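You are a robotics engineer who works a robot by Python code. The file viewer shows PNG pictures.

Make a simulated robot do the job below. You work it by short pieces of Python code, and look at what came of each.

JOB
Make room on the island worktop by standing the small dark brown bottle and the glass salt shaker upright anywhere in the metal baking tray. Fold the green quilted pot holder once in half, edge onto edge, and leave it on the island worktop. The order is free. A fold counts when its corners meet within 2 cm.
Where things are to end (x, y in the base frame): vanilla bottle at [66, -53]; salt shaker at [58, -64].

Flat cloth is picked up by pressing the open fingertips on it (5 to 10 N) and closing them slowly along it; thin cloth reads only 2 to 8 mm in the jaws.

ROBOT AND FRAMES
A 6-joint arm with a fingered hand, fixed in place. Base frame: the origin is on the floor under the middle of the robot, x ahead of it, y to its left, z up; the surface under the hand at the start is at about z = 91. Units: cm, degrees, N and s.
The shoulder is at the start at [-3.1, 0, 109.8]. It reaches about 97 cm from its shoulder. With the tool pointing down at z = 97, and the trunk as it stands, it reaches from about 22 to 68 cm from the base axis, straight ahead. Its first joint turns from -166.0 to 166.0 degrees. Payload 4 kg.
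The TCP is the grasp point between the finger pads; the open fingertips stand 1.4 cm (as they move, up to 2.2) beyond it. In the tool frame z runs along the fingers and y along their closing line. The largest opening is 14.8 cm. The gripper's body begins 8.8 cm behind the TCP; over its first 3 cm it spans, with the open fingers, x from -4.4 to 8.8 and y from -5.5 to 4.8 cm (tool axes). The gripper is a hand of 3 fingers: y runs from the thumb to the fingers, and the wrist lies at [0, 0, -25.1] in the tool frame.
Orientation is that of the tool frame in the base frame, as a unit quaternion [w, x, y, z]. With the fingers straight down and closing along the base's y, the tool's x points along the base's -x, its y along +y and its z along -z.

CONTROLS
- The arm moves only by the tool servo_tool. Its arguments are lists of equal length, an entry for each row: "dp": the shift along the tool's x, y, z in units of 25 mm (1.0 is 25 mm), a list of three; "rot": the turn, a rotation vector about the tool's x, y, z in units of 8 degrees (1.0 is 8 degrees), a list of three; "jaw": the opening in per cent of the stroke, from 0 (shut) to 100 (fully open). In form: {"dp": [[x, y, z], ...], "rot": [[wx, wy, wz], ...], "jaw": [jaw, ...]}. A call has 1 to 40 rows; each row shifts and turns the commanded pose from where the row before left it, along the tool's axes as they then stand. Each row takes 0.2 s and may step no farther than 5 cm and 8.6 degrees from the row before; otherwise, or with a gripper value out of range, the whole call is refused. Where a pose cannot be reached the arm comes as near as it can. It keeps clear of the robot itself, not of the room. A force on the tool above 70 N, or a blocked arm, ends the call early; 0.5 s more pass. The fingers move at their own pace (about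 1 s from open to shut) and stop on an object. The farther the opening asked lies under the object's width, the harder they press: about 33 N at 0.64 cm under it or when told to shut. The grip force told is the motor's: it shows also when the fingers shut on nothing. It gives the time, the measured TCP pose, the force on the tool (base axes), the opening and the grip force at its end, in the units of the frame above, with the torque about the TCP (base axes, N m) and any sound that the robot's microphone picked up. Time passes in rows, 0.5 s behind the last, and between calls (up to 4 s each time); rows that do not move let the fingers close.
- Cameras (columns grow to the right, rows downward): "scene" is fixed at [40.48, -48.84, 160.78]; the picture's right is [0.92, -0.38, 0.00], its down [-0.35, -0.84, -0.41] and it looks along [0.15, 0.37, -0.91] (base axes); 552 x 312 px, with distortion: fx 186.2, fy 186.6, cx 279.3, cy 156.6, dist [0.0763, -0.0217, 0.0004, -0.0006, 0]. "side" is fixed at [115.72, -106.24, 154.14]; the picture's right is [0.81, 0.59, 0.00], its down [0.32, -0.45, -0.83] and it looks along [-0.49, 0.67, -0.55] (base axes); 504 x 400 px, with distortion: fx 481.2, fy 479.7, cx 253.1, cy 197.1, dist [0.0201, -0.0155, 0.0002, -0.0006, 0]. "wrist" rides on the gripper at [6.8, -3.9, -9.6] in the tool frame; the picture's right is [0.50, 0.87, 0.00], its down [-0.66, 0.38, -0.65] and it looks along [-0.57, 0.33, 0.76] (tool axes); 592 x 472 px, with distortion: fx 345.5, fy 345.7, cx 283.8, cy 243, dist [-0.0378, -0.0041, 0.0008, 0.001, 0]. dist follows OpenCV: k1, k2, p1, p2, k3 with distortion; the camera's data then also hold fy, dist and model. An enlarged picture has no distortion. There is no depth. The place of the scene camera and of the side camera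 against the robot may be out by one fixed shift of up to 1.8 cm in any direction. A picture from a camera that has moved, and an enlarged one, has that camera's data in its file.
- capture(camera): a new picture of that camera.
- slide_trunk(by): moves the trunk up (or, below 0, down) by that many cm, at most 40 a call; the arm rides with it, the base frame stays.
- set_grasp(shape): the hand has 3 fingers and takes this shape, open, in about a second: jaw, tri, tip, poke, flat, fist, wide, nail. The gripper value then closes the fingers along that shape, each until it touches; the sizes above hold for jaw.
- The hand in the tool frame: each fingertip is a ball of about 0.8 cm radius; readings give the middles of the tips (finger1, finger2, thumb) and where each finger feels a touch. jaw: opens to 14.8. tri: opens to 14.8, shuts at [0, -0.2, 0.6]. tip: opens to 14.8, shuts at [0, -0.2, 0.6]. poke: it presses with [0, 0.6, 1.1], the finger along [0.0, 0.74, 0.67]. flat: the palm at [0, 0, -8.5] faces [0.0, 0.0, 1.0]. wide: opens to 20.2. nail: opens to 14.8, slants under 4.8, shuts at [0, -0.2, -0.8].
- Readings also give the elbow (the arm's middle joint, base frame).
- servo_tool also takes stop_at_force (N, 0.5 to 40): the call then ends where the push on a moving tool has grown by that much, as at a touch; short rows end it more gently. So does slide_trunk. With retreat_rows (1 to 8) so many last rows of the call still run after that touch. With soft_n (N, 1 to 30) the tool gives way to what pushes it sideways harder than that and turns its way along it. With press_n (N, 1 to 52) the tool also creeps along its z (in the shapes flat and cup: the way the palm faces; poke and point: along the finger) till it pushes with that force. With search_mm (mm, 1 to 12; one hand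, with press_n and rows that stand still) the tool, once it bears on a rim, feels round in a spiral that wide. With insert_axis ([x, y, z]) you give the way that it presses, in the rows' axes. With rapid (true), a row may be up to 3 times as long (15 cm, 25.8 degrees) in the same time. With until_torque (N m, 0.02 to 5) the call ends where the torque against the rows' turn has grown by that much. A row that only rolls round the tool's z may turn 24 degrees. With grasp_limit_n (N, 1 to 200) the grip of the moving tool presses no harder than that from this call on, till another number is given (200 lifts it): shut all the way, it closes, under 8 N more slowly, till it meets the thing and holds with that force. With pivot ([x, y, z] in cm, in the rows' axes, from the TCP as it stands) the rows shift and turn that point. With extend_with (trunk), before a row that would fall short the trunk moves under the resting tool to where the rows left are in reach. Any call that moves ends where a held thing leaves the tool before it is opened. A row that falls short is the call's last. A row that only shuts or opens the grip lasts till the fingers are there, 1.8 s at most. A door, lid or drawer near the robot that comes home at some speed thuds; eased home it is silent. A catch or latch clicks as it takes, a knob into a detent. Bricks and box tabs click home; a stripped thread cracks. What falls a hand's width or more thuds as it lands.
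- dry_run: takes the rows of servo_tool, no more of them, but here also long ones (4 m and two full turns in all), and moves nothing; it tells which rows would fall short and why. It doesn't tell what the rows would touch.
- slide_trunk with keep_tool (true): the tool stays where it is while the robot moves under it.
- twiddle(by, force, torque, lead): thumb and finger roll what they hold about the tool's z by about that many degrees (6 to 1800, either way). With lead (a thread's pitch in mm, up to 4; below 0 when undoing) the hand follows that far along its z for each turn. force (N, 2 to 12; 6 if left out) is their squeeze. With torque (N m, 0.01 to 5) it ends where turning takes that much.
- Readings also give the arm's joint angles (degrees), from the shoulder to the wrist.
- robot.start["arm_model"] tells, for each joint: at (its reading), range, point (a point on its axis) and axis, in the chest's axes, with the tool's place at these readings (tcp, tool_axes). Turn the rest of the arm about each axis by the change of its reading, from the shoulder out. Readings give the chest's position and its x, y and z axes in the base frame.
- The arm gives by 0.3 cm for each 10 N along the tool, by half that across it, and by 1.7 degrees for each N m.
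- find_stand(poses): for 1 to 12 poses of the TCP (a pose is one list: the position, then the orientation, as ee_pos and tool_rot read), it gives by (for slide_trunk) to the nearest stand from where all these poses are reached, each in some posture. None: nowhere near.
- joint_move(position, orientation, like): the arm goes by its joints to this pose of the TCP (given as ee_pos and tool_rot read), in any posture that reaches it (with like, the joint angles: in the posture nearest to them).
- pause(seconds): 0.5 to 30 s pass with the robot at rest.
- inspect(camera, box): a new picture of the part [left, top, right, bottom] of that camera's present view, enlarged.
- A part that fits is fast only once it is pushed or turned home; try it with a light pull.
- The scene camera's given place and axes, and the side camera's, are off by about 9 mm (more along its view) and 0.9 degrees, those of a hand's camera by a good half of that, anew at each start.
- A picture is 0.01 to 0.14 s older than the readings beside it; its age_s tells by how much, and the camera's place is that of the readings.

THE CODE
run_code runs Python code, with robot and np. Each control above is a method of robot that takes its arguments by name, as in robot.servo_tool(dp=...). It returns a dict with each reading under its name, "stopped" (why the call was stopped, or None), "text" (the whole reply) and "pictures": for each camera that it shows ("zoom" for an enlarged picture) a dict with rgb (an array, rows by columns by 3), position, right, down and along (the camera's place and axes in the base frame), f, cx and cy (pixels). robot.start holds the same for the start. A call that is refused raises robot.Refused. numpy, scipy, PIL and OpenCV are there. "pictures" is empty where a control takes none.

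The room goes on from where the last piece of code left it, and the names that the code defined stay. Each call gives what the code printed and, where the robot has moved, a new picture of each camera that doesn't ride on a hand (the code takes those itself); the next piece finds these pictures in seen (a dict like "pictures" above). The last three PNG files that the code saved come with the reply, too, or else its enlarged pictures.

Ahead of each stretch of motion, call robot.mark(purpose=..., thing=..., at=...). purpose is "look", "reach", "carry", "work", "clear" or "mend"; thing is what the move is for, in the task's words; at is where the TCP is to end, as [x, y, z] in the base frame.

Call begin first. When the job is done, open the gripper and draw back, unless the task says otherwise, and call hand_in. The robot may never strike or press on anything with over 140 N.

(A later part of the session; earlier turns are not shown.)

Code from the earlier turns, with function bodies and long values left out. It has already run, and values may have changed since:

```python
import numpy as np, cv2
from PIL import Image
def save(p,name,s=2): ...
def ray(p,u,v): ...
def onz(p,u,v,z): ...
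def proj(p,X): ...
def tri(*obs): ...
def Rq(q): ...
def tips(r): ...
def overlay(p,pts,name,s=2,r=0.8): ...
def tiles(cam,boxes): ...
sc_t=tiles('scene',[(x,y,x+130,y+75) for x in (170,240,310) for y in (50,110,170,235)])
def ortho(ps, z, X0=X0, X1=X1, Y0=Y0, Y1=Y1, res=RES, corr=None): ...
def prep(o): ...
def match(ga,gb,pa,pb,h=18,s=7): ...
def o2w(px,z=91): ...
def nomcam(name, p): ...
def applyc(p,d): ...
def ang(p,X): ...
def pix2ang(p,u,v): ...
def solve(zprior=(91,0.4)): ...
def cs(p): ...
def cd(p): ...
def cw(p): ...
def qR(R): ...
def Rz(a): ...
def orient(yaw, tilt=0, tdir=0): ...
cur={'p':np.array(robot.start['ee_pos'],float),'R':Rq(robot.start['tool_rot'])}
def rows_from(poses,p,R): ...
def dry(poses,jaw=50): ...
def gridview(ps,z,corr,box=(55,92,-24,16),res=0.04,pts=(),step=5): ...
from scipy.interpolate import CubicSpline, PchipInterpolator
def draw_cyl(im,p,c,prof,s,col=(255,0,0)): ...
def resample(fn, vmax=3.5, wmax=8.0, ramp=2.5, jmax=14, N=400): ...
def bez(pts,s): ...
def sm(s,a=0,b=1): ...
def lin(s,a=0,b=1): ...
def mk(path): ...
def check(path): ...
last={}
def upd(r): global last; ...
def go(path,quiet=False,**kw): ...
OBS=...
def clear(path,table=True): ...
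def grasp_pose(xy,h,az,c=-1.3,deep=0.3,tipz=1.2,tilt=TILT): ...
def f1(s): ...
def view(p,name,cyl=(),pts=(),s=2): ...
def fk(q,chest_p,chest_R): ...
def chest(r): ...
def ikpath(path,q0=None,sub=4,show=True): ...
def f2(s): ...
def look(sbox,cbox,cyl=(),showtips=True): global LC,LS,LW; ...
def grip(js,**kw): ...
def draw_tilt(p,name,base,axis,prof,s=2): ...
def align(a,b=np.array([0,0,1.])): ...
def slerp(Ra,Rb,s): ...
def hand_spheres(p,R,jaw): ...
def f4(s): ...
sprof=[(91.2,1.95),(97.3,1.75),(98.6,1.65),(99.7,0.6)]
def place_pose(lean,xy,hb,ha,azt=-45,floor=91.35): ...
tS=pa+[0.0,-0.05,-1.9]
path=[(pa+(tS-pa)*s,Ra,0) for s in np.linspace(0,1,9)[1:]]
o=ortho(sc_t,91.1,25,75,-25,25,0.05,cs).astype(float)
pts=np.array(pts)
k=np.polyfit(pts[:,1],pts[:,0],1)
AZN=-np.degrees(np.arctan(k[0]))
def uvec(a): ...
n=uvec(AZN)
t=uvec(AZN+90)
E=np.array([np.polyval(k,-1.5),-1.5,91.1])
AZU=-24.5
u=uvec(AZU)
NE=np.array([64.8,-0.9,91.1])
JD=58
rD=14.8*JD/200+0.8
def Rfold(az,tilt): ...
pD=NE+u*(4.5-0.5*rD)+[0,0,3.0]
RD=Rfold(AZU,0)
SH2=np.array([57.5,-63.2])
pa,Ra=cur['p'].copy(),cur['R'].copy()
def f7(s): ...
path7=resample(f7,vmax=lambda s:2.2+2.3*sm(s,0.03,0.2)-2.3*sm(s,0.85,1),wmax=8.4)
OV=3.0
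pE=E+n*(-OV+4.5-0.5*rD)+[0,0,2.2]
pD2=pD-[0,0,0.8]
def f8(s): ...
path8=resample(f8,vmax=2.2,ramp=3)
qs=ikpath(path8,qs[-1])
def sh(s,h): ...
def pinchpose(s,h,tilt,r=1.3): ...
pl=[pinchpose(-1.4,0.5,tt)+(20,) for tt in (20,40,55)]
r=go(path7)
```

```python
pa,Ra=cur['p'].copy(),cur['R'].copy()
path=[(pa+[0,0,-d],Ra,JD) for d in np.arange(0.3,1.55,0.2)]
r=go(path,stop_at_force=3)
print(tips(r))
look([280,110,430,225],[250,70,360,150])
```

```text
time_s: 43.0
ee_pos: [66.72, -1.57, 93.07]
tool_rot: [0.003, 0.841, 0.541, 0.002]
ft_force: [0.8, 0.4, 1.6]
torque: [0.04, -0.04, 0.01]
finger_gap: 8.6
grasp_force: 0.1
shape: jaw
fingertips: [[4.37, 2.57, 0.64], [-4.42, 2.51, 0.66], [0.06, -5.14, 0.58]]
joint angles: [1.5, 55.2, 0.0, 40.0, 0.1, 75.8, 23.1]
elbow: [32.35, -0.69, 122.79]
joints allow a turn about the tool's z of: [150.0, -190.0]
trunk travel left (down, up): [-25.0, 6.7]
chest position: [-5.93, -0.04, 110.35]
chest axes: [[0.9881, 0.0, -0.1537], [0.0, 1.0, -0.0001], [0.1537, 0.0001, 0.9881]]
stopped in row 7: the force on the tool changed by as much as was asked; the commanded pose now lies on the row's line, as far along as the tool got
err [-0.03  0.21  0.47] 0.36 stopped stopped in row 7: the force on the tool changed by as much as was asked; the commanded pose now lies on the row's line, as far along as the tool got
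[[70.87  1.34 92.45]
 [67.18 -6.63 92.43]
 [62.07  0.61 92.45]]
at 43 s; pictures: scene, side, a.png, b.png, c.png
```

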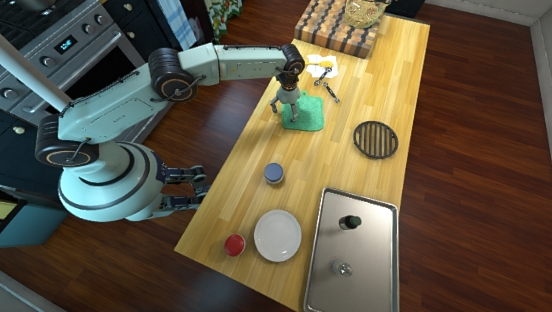

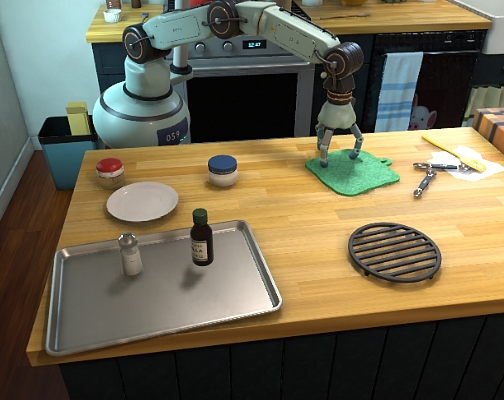

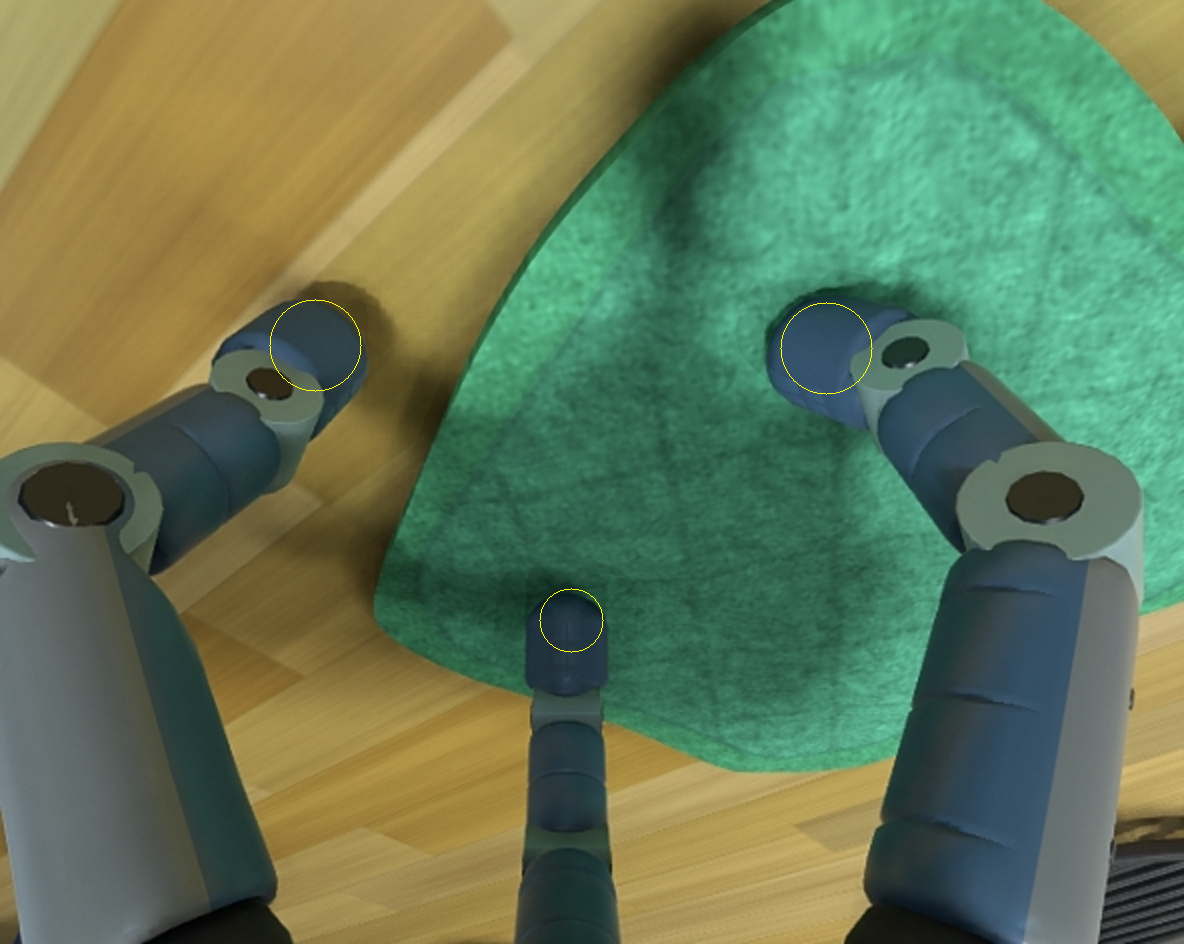

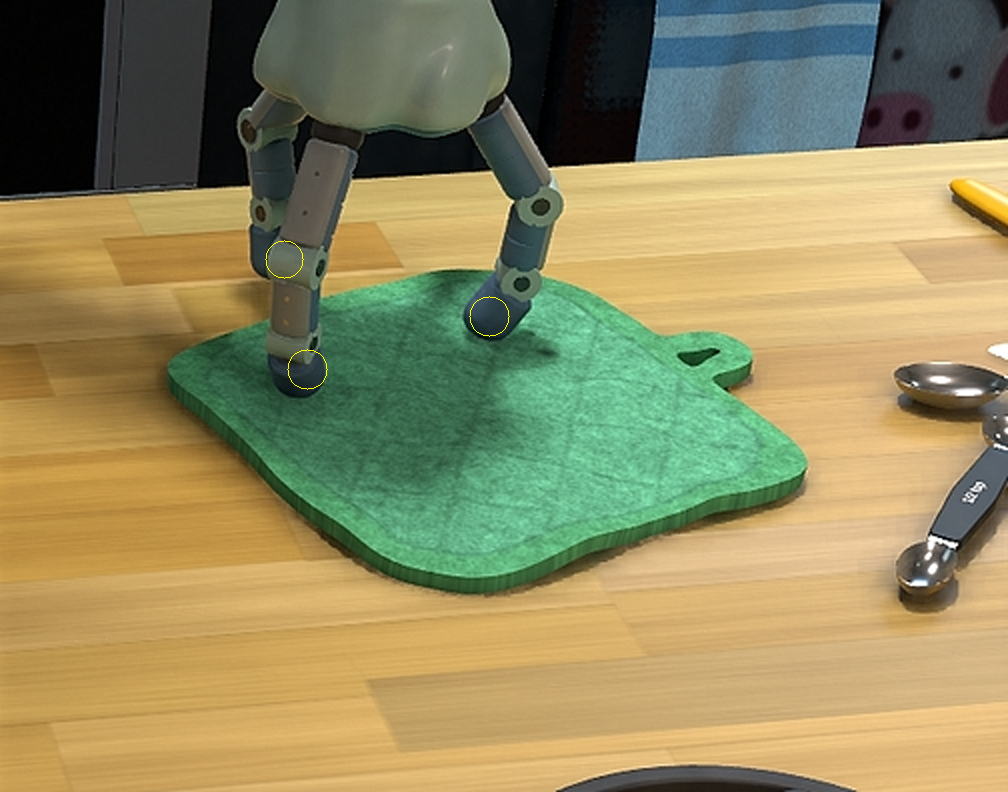

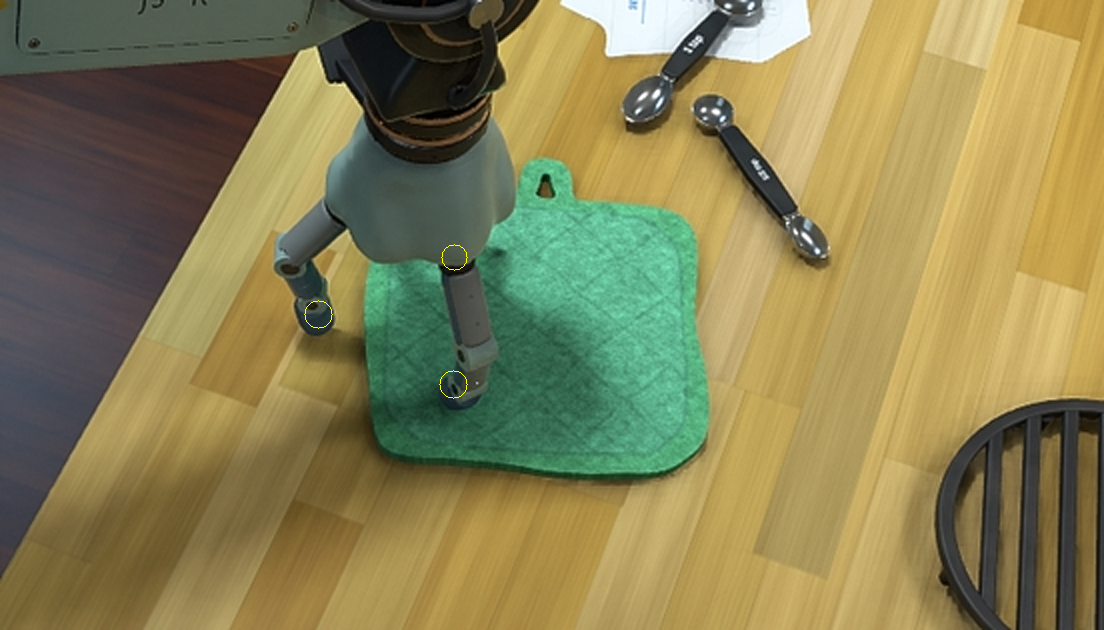

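```python
pa,Ra=cur['p'].copy(),cur['R'].copy()
pE=E+n*(-OV+4.6-0.5*rD);pE[2]=pa[2]+0.07
RE=Rfold(AZN,-2)
def f8(s): return pa+(pE-pa)*s,slerp(Ra,RE,s),JD
path8=[(pa,Ra,JD)]*3+resample(f8,vmax=1.8,ramp=3)
robot.mark(purpose='work',thing='green quilted pot holder',at=pE.round(1).tolist())
r=go(path8,press_n=5)
print(tips(r))
SB=[200,95,350,215];CB=[205,90,315,165]
look(SB,CB)
```

```text
time_s: 46.9
ee_pos: [46.08, -1.03, 93.04]
tool_rot: [-0.015, 0.925, 0.379, -0.007]
ft_force: [1.0, 0.1, 2.8]
torque: [0.01, -0.17, -0.01]
finger_gap: 8.55
grasp_force: 0.2
shape: jaw
fingertips: [[4.43, 2.64, 0.55], [-4.43, 2.58, 0.54], [0.06, -5.14, 0.58]]
joint angles: [1.9, 22.3, 0.0, 103.8, 2.1, 46.5, 42.2]
elbow: [19.6, -0.72, 139.87]
joints allow a turn about the tool's z of: [130.0, -210.0]
trunk travel left (down, up): [-25.0, 6.7]
chest position: [-5.91, -0.05, 110.36]
chest axes: [[0.9881, 0.0, -0.1539], [0.0, 1.0, 0.0], [0.1539, 0.0, 0.9881]]
err [ 0.07 -0.2  -0.1 ] 0.21 stopped None
[[51.07  0.21 92.4 ]
 [44.72 -5.96 92.42]
 [42.5   2.69 92.63]]
at 47 s; pictures: scene, side, a.png, b.png, c.png
```

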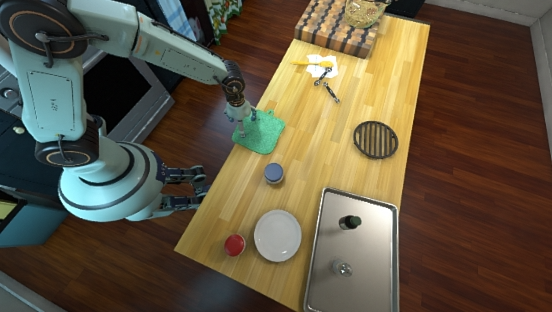

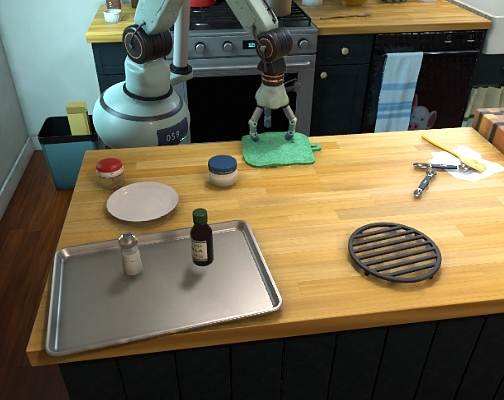

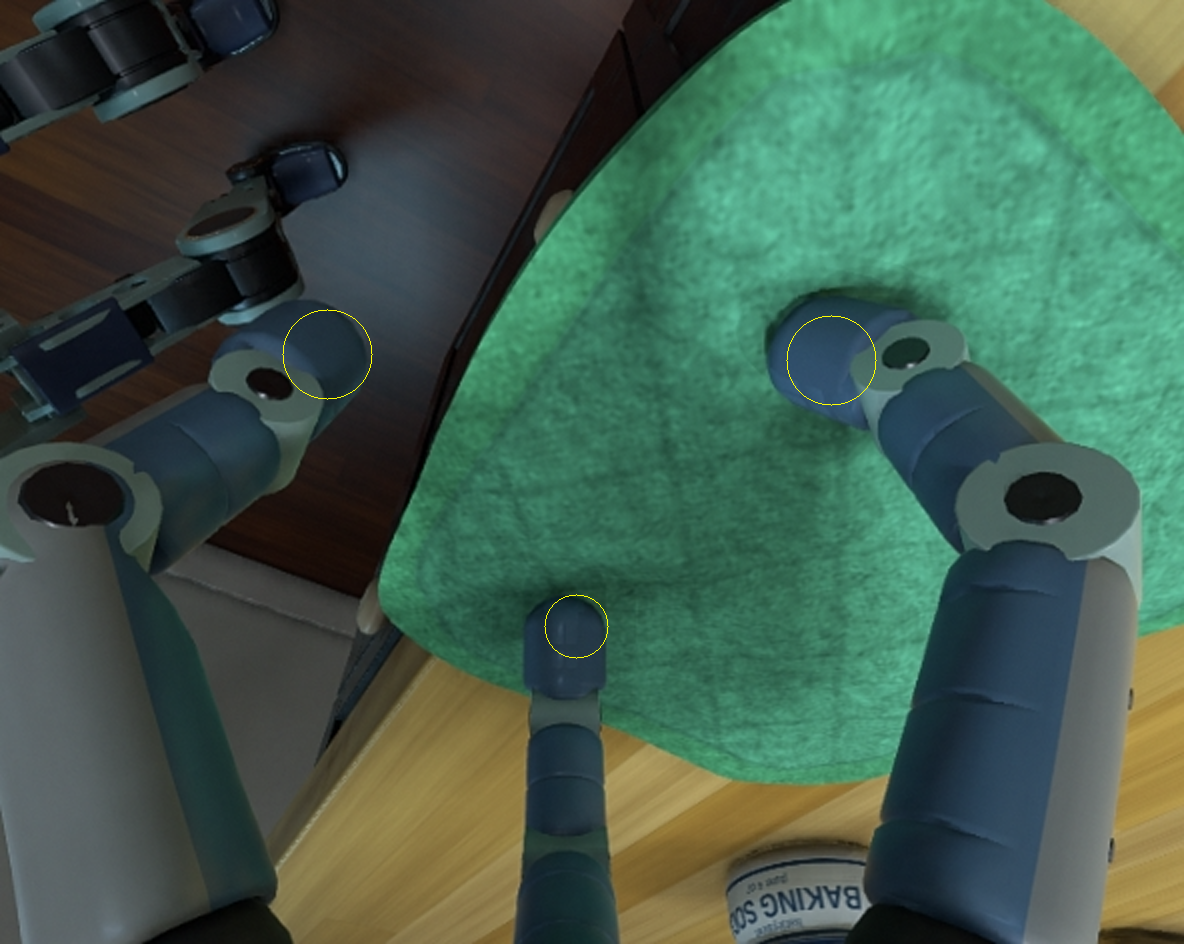

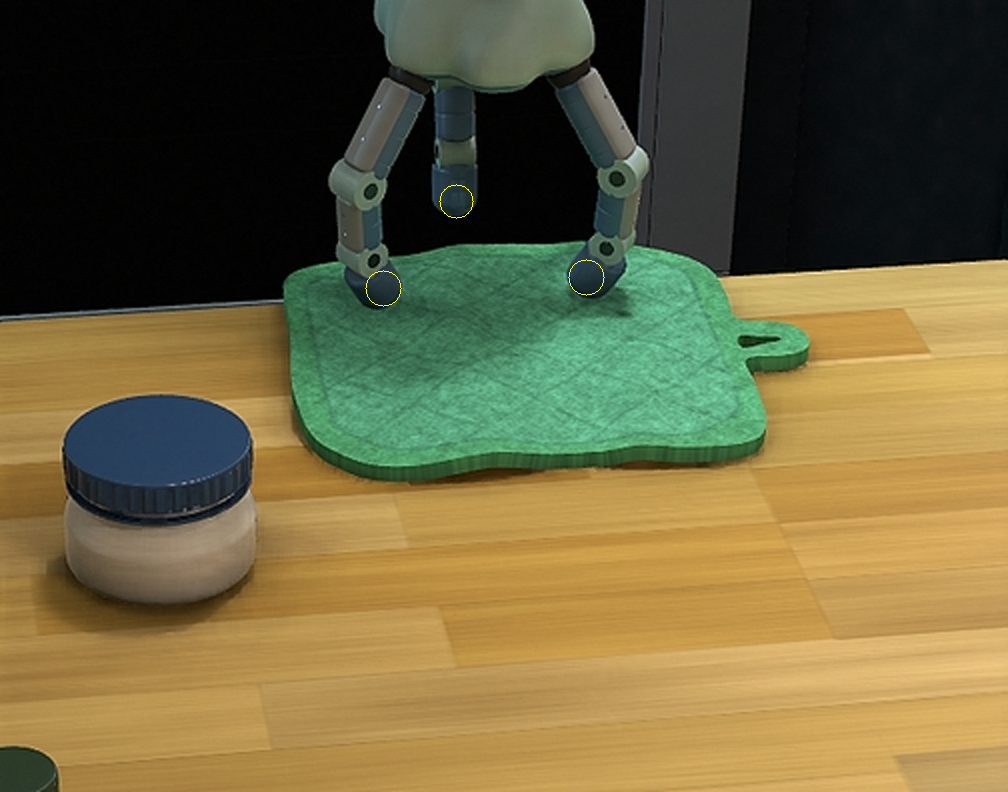

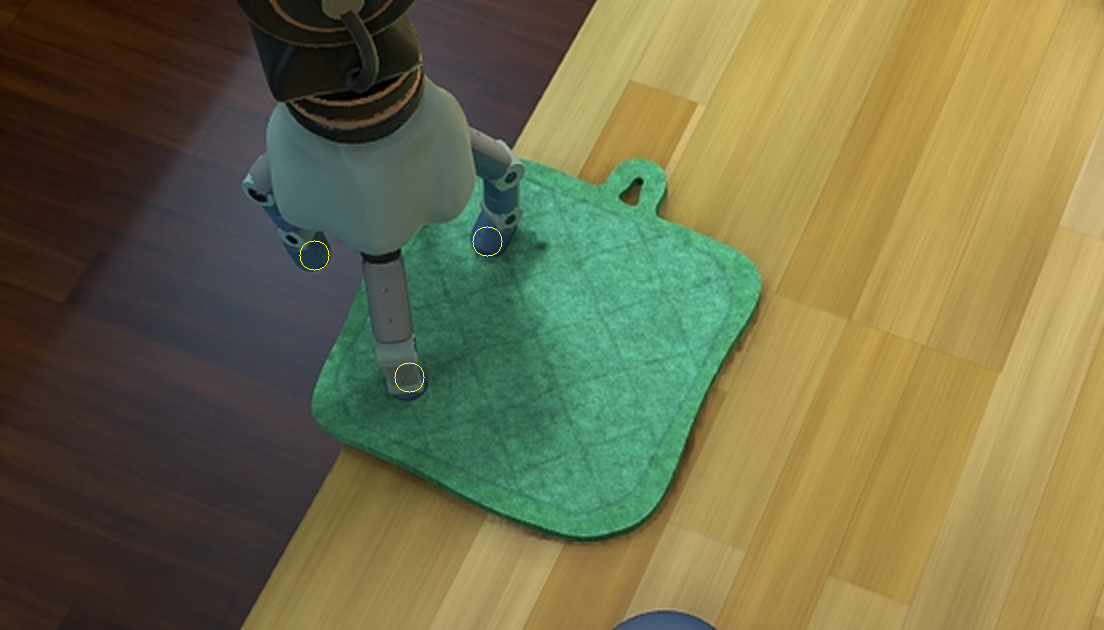

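```python
def stview(p,z,srng=(-8,22),trng=(-15,15),res=0.035,pts=()):
    ss=np.arange(srng[1],srng[0],-res);tt=np.arange(trng[1],trng[0],-res)
    TT,SS=np.meshgrid(tt,ss);W=E+SS[...,None]*n+TT[...,None]*t;W[...,2]=z
    uv=proj(p,W.reshape(-1,3)).reshape(W.shape[:2]+(2,)).astype(np.float32)
    o=cv2.remap(p['rgb'],uv[...,0],uv[...,1],cv2.INTER_CUBIC)
    o[((W-p['position'])@p['along'])<2]=0
    for s_ in range(int(np.ceil(srng[0]/2))*2,srng[1]+1,2):
        r_=int(round((srng[1]-s_)/res));cv2.putText(o,str(s_),(2,r_+4),0,0.45,(255,0,0),1)
        for t_ in range(int(np.ceil(trng[0]/2))*2,trng[1]+1,2):
            cv2.drawMarker(o,(int(round((trng[1]-t_)/res)),r_),(255,0,0),cv2.MARKER_CROSS,5,1)
    for t_ in range(int(np.ceil(trng[0]/2))*2,trng[1]+1,2):
        cv2.putText(o,str(t_),(int(round((trng[1]-t_)/res))-8,14),0,0.45,(255,0,0),1)
    return o
def st(X): X=np.array(X)-E;return np.array([X@n,X@t,X[...,2]]).T
Image.fromarray(stview(LC,92.0)).save('a.png');Image.fromarray(stview(LS,92.0)).save('b.png');Image.fromarray(stview(LW,92.0)).save('c.png')
print(st(tips(last)))
```

```text
[[ 1.88  4.33  1.3 ]
 [ 1.8  -4.53  1.32]
 [-5.91 -0.02  1.53]]
at 47 s; pictures: a.png, b.png, c.png
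```

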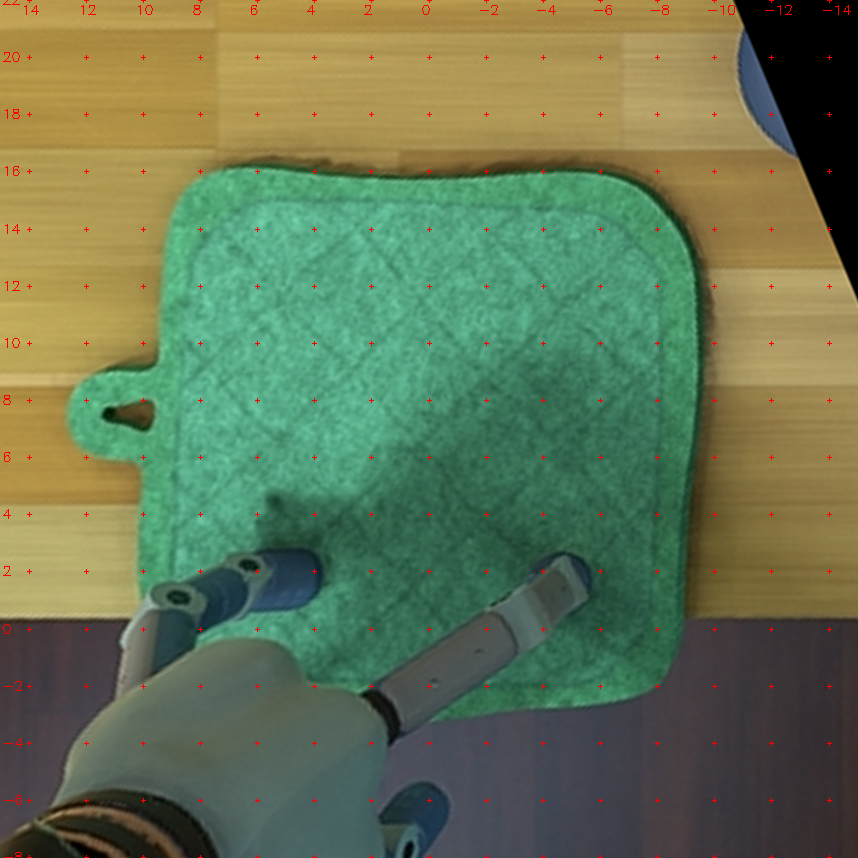

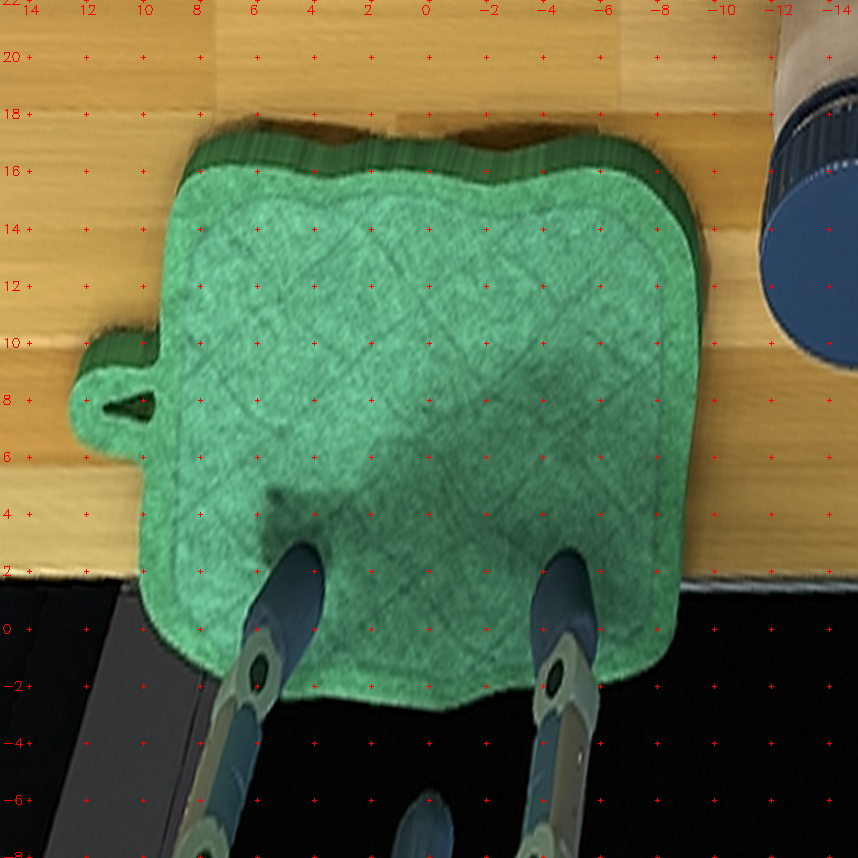

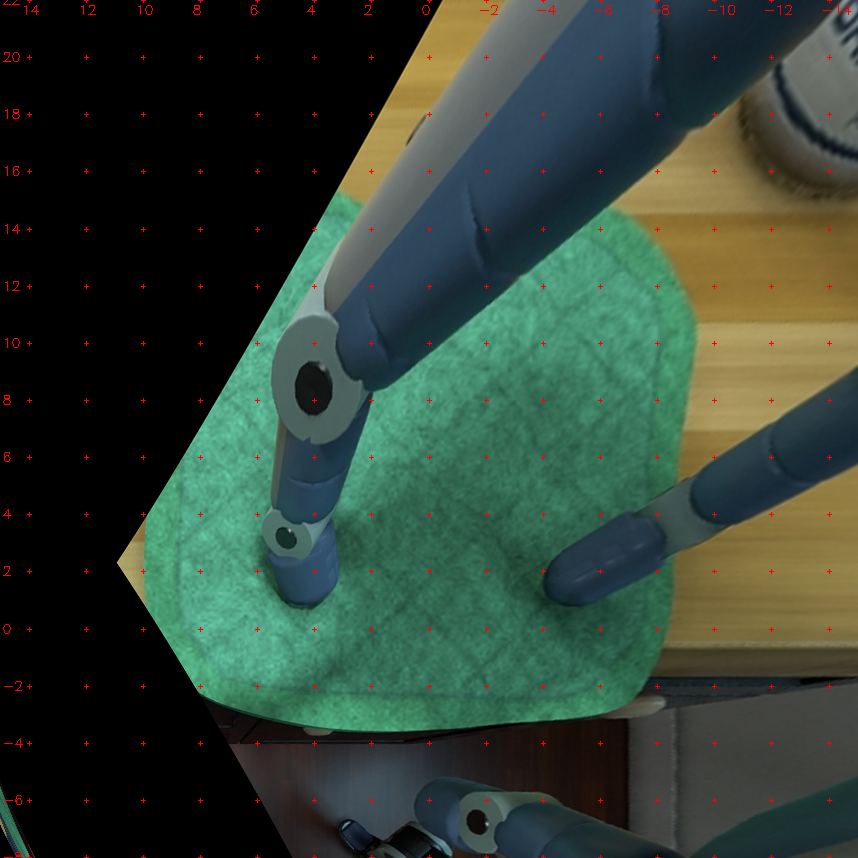

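```python
AZF=AZN-2.0
def sth(s,t_,h): return E+n*s+t*t_+np.array([0,0,h])
TP=52;JP=40;rP=14.8*JP/200+0.8
RP=Rfold(AZF,TP);PIN=np.array([0,-0.28,0.55])
pP=sth(-1.3,0.65,0.85)-RP@PIN
pa,Ra=cur['p'].copy(),cur['R'].copy()
Pa=pa+Ra@np.array([0,0.5*rD,0.58]);Pb=pP+RP@np.array([0,0.5*rP,0.58])
def f9(s):
    R=slerp(Ra,RP,s);j=JD+(JP-JD)*lin(s,0.35,1);r_=14.8*j/200+0.8
    Pm=bez([Pa,Pa+[0,0,2.0],Pb+[0,0,0.5],Pb],s)
    return Pm-R@np.array([0,0.5*r_,0.58]),R,j
path9=resample(f9,vmax=1.2,wmax=6.5,ramp=2)
for p,R,j in path9:
    r_=14.8*j/200+0.8;print(st(p+R@np.array([0,0.5*r_,0.58])),st(p+R@np.array([0,-r_,0.58])))
check(path9);_=ikpath(path9)
robot.mark(purpose='reach',thing='green quilted pot holder',at=pP.round(1).tolist())
r=go(path9)
print(st(tips(r)))
look(SB,CB)
```

```text
[ 1.76 -0.1   1.51] [-5.87 -0.07  1.47]
[ 1.68 -0.06  2.  ] [-5.92 -0.01  1.23]
[1.48 0.02 2.42] [-5.98  0.1   0.81]
[1.21 0.13 2.7 ] [-5.93  0.22  0.28]
[0.91 0.25 2.84] [-5.59  0.36 -0.2 ]
[0.61 0.37 2.88] [-5.2   0.49 -0.67]
[0.34 0.48 2.84] [-4.74  0.61 -1.12]
[0.15 0.56 2.73] [-4.2   0.69 -1.52]
[0.06 0.6  2.59] [-3.66  0.72 -1.81]
[0.05 0.6  2.53] [-3.42  0.72 -1.91]
10 rows; every row is in reach
fingertips at the last pose, as now bent (base frame): [[50.7, 1.6, 94.1], [44.1, -4.3, 94.2], [44.2, 2.1, 88.1]]
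[46.1 -1.  93.2] [  1.  21. 106.  -0.  44.  45.] 0.0
[46.  -0.9 93.4] [ -1.  19. 109.  -7.  39.  52.] 0.0
[45.9 -0.7 93.5] [ -4.  17. 113. -18.  34.  65.] 0.0
[45.8 -0.4 93.5] [ -7.  16. 117. -33.  31.  81.] 0.0
[45.8 -0.2 93.5] [-11.  16. 120. -49.  30.  99.] 0.0
[45.8 -0.  93.3] [-14.  17. 123. -65.  32. 117.] 0.0
[45.9  0.1 93.1] [-17.  18. 125. -78.  37. 132.] 0.0
[45.9  0.1 92.8] [-20.  21. 127. -88.  43. 144.] 0.0
[46.   0.1 92.6] [-22.  23. 128. -93.  48. 152.] 0.0
[46.   0.1 92.5] [-22.  25. 128. -95.  51. 155.] 0.0
time_s: 49.4
ee_pos: [46.13, 0.25, 92.6]
tool_rot: [0.406, 0.838, 0.33, 0.157]
ft_force: [0.9, -0.8, -0.3]
torque: [0.01, -0.03, 0.01]
finger_gap: 5.91
grasp_force: 0.0
shape: jaw
fingertips: [[3.12, 1.76, 0.65], [-3.14, 1.81, 0.66], [-0.02, -3.85, 0.66]]
joint angles: [-22.3, 24.4, 0.0, 127.6, -94.9, 50.4, 153.8]
elbow: [19.32, 7.27, 139.06]
joints allow a turn about the tool's z of: [10.0, -320.0]
trunk travel left (down, up): [-25.0, 6.7]
chest position: [-5.89, -0.05, 110.36]
chest axes: [[0.9881, 0.0, -0.154], [0.0, 1.0, 0.0], [0.154, 0.0, 0.9881]]
err [0.09 0.18 0.09] 0.51 stopped None
[[ 0.08  3.92  2.46]
 [-0.09 -2.34  2.52]
 [-3.5   0.87 -1.93]]
at 49 s; pictures: scene, side, a.png, b.png, c.png
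```

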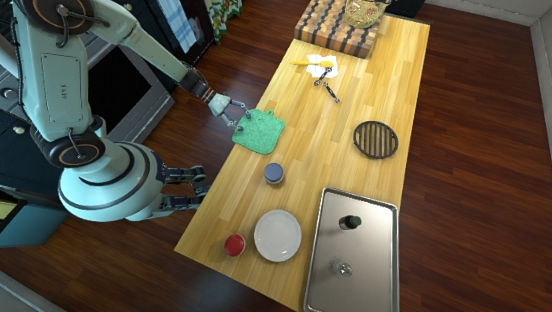

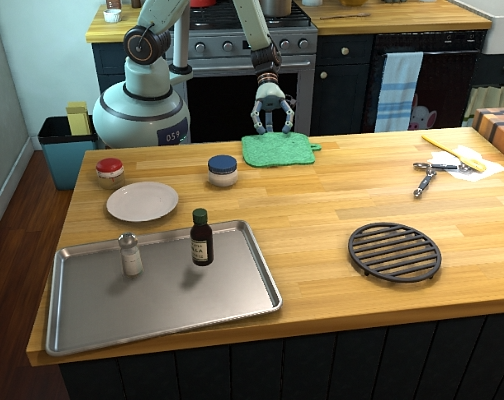

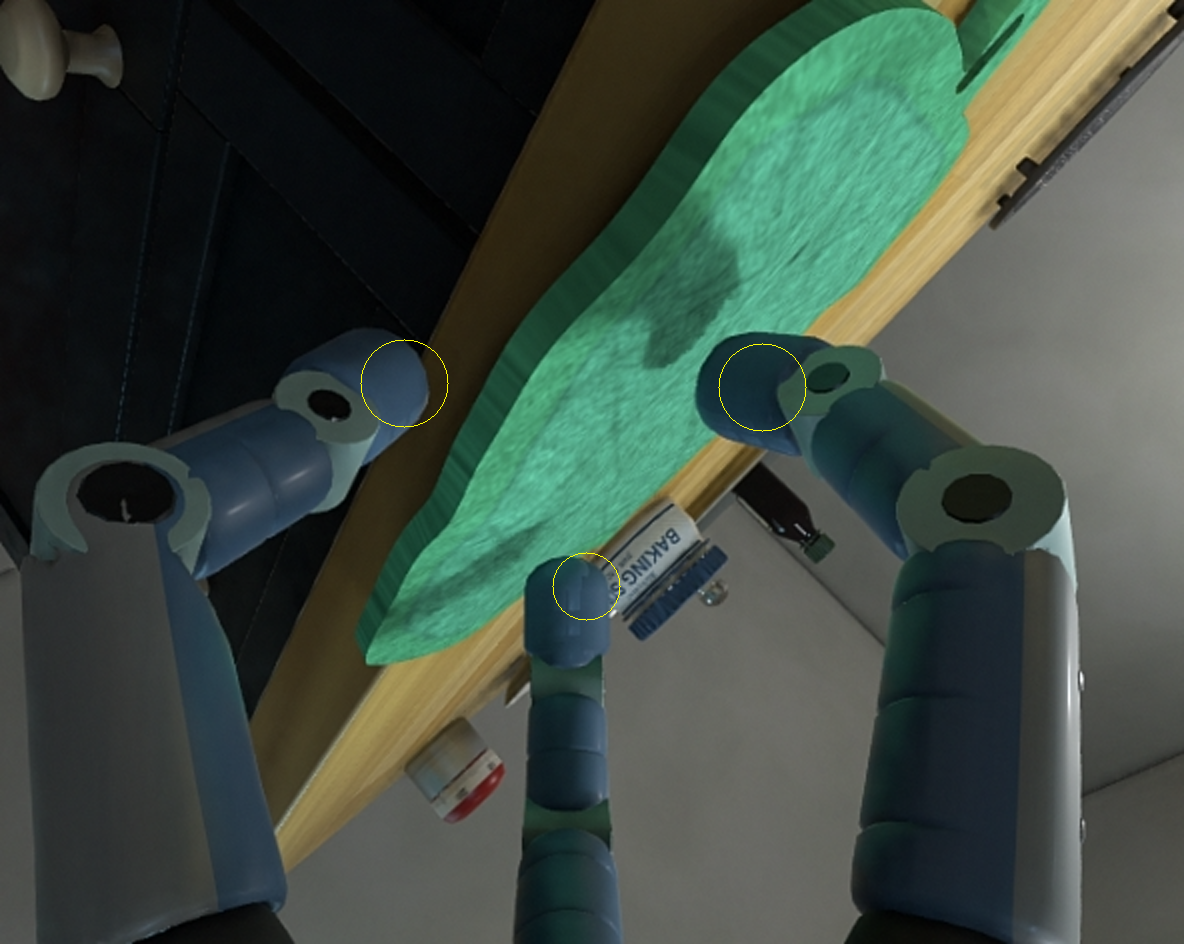

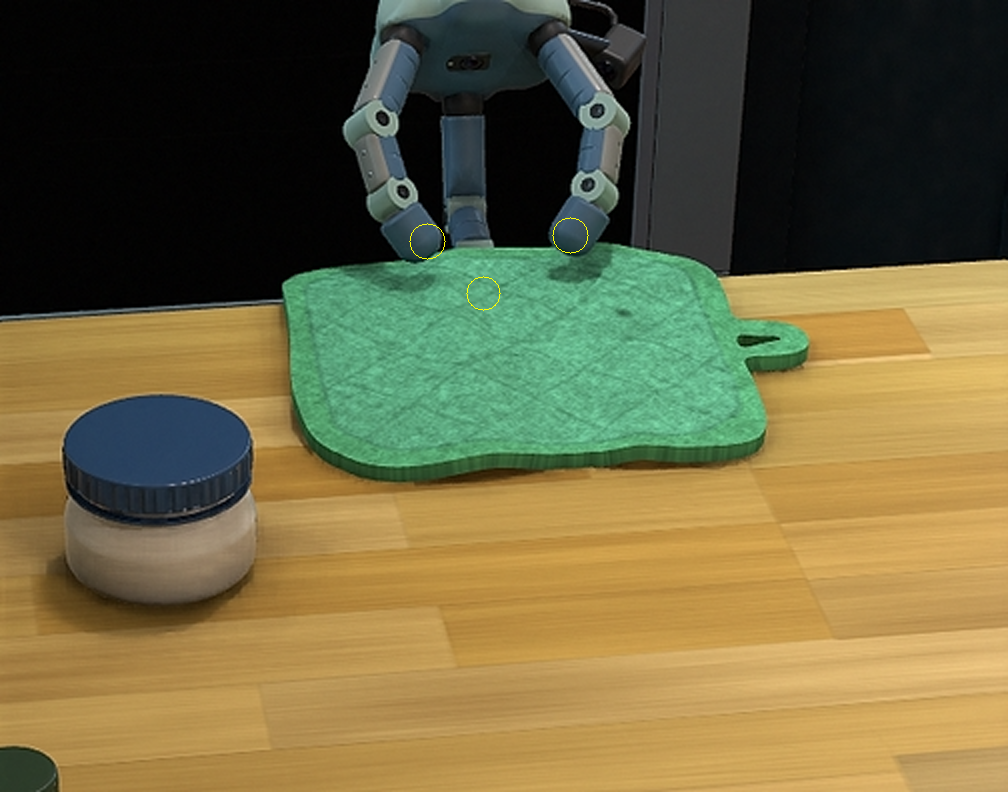

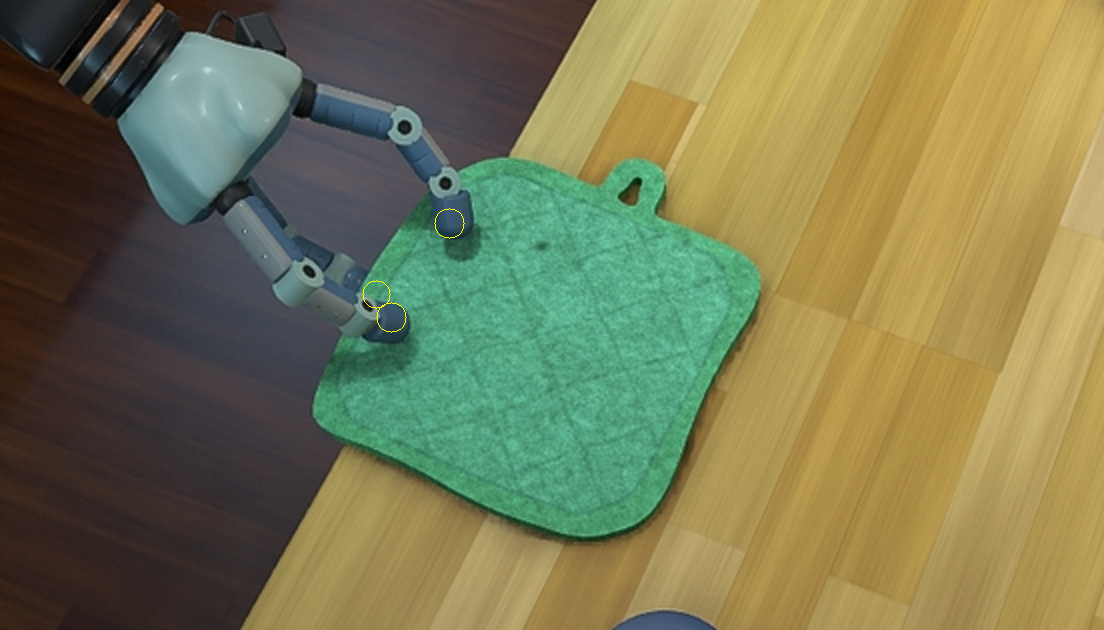

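```python
r=grip([30,20,12,0],grasp_limit_n=7)
print(st(tips(r)))
look(SB,CB,showtips=False)
```

```text
time_s: 52.1
ee_pos: [46.11, 0.22, 92.59]
tool_rot: [0.406, 0.838, 0.33, 0.157]
ft_force: [-0.8, -1.5, -0.6]
mean force: [-0.14, 0.09, 0.11]
torque: [-0.01, -0.03, 0.01]
finger_gap: 1.8
grasp_force: 6.9
shape: jaw
fingertips: [[0.98, 0.62, 0.31], [-0.89, 0.48, 0.28], [0.04, -1.24, 0.45]]
joint angles: [-22.2, 24.4, 0.0, 127.6, -94.8, 50.3, 153.8]
elbow: [19.32, 7.27, 139.06]
joints allow a turn about the tool's z of: [10.0, -320.0]
trunk travel left (down, up): [-25.0, 6.7]
chest position: [-5.9, -0.05, 110.36]
chest axes: [[0.9881, 0.0, -0.154], [0.0, 1.0, 0.0], [0.154, 0.0, 0.9881]]
[[-0.96  1.77  1.78]
 [-1.13 -0.1   1.7 ]
 [-2.04  0.86  0.24]]
at 52 s; pictures: scene, side, a.png, b.png, c.png
```

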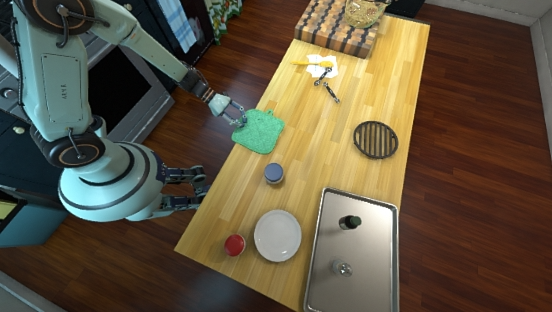

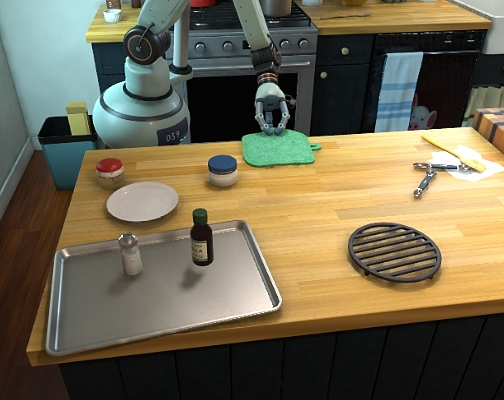

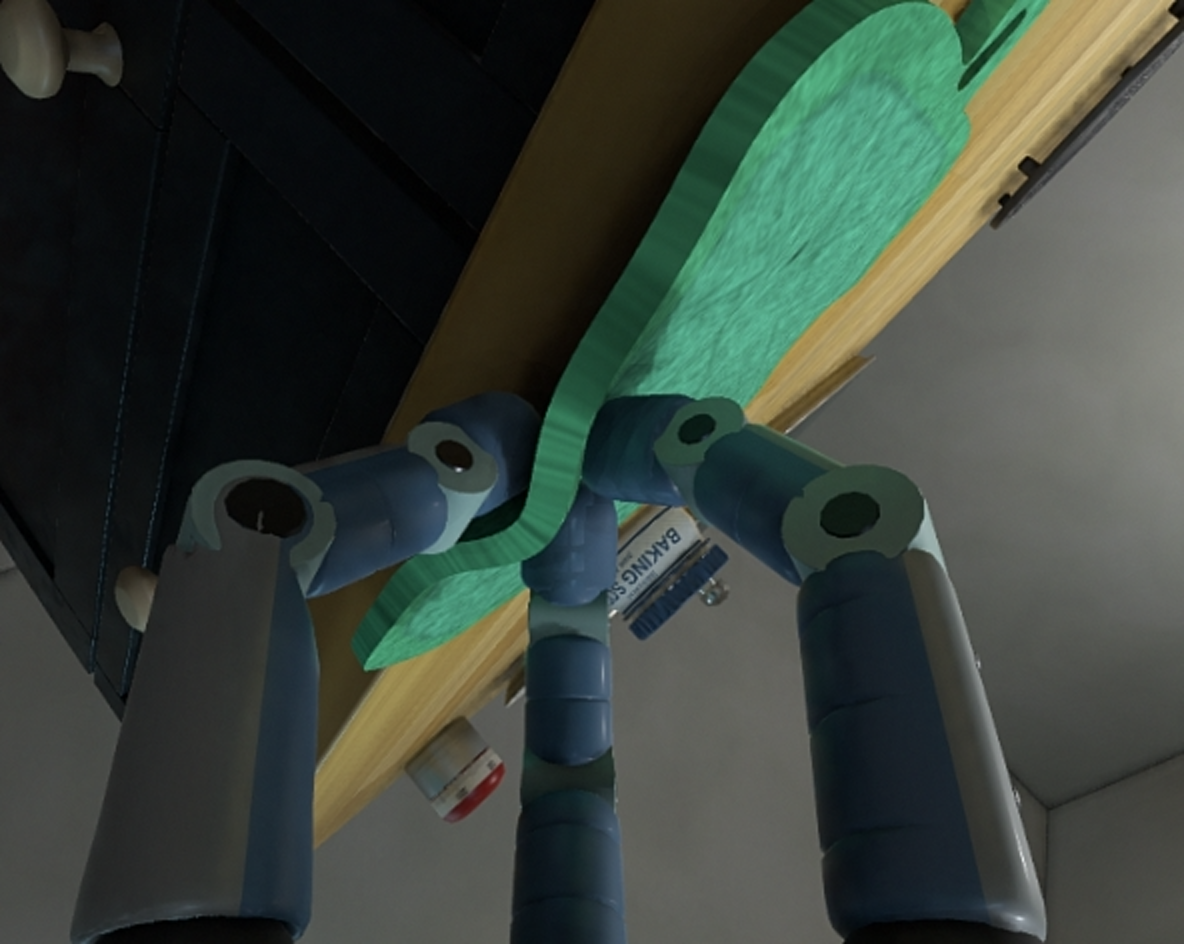

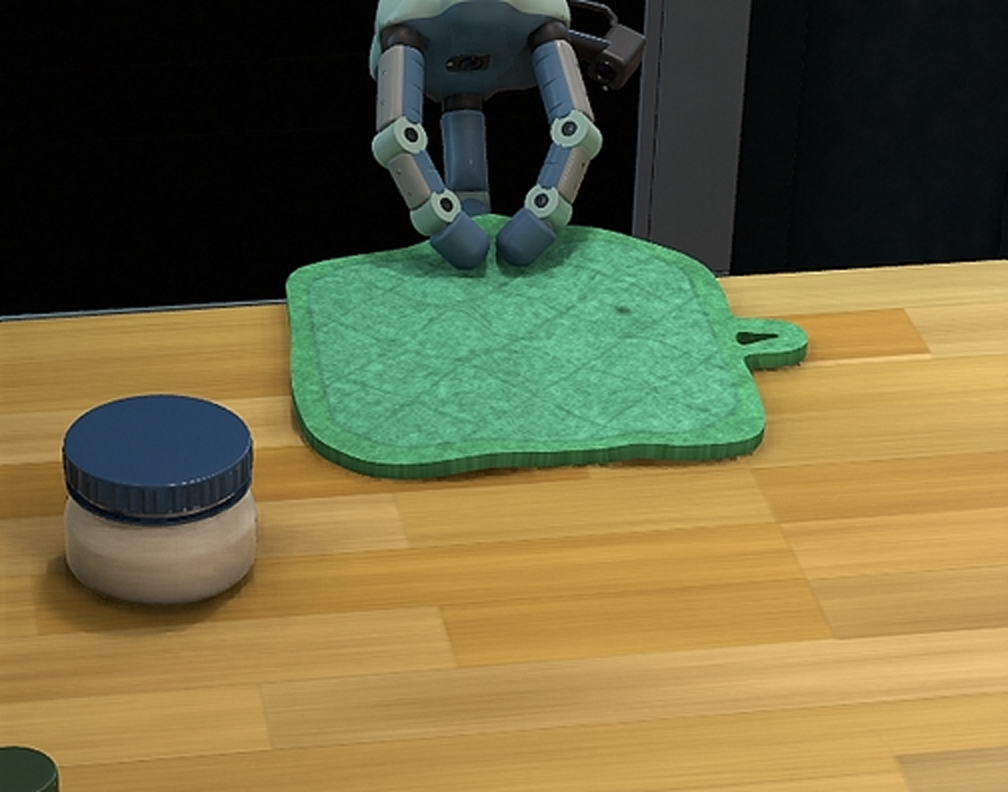

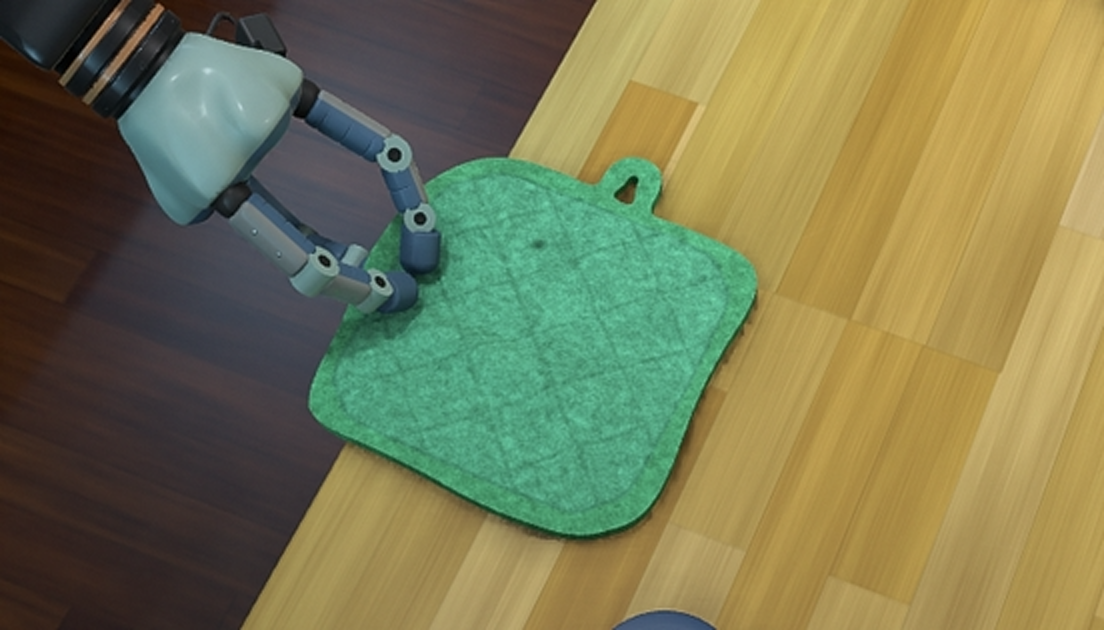

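```python
PIN=np.array([0.04,-0.35,0.37])
pa,Ra=cur['p'].copy(),cur['R'].copy()
q0=st(pa+Ra@PIN);print(q0)
HS=6.3
def arc(a):
    ar=np.radians(a);Rr=HS-q0[0]
    s_=HS-Rr*np.cos(ar);h=q0[2]*(1-sm(a,0,90))+(Rr+0.35)*np.sin(ar)
    t_=q0[1]+(-0.1-q0[1])*(s_-q0[0])/15.7
    tilt=float(PchipInterpolator([0,20,45,70,95,120,180],[52,36,12,-9,-23,-29,-30])(a))
    R=Rfold(AZF,tilt);return sth(s_,t_,h)-R@PIN,R,0
pathA=resample(lambda s:arc(118*s),vmax=1.3,wmax=6,ramp=2)
check(pathA);_=ikpath(pathA)
robot.mark(purpose='work',thing='green quilted pot holder',at=(sth(14,-0.1,2.6)).round(1).tolist())
r=go(pathA)
print(st(tips(r)))
look(SB,CB,showtips=False)
```

```text
[-1.55  0.84  0.99]
17 rows; every row is in reach
fingertips at the last pose, as now bent (base frame): [[55.0, -8.6, 97.9], [53.5, -9.8, 97.9], [53.1, -8.0, 98.7]]
[46.1  0.2 93. ] [-22.  23. 127. -93.  49. 151.] 0.0
[46.2  0.1 93.9] [-20.  20. 126. -86.  43. 142.] 0.0
[46.4 -0.1 94.9] [-17.  17. 124. -76.  38. 129.] 0.0
[46.6 -0.4 95.7] [-14.  15. 121. -63.  35. 114.] 0.0
[46.9 -0.7 96.4] [-11.  14. 118. -48.  34.  97.] 0.0
[47.3 -1.1 97. ] [ -8.  14. 114. -33.  35.  80.] 0.0
[47.6 -1.5 97.6] [ -4.  15. 110. -20.  39.  66.] 0.0
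[48.1 -2.  98.1] [ -1.  16. 105. -10.  44.  55.] 0.0
[48.6 -2.6 98.5] [ 2. 19. 99. -2. 51. 47.] 0.0
[49.2 -3.2 98.9] [ 5. 22. 93.  3. 58. 41.] 0.0
[49.8 -4.  99.2] [ 7. 26. 87.  7. 66. 36.] 0.0
[50.6 -4.9 99.5] [10. 30. 79. 11. 74. 33.] 0.0
[51.5 -5.9 99.5] [12. 35. 72. 13. 82. 31.] 0.0
[52.3 -6.9 99.4] [13. 39. 64. 15. 88. 30.] 0.0
[53.2 -7.8 99.1] [15. 44. 58. 16. 93. 30.] 0.0
[53.8 -8.6 98.7] [15. 47. 52. 17. 97. 30.] 0.0
[54.1 -8.9 98.5] [16. 49. 50. 17. 98. 30.] 0.0
time_s: 56.0
ee_pos: [54.04, -9.01, 98.44]
tool_rot: [-0.234, 0.902, 0.353, -0.09]
ft_force: [0.1, -0.3, 0.0]
torque: [-0.04, 0.0, 0.02]
finger_gap: 1.53
grasp_force: 7.2
shape: jaw
fingertips: [[0.77, 0.49, 0.15], [-0.66, 0.5, 0.29], [-0.03, -1.36, 0.46]]
joint angles: [15.9, 48.7, 0.0, 49.9, 17.2, 98.0, 29.5]
elbow: [29.28, -8.78, 126.67]
joints allow a turn about the tool's z of: [140.0, -200.0]
trunk travel left (down, up): [-25.0, 6.7]
chest position: [-5.89, -0.06, 110.36]
chest axes: [[0.9881, 0.0, -0.1541], [0.0, 1.0, 0.0001], [0.1541, -0.0001, 0.9881]]
err [-0.07 -0.14 -0.05] 0.22 stopped None
[[10.9   0.71  6.97]
 [10.79 -0.72  6.84]
 [ 9.11 -0.03  7.6 ]]
at 56 s; pictures: scene, side, a.png, b.png, c.png
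```

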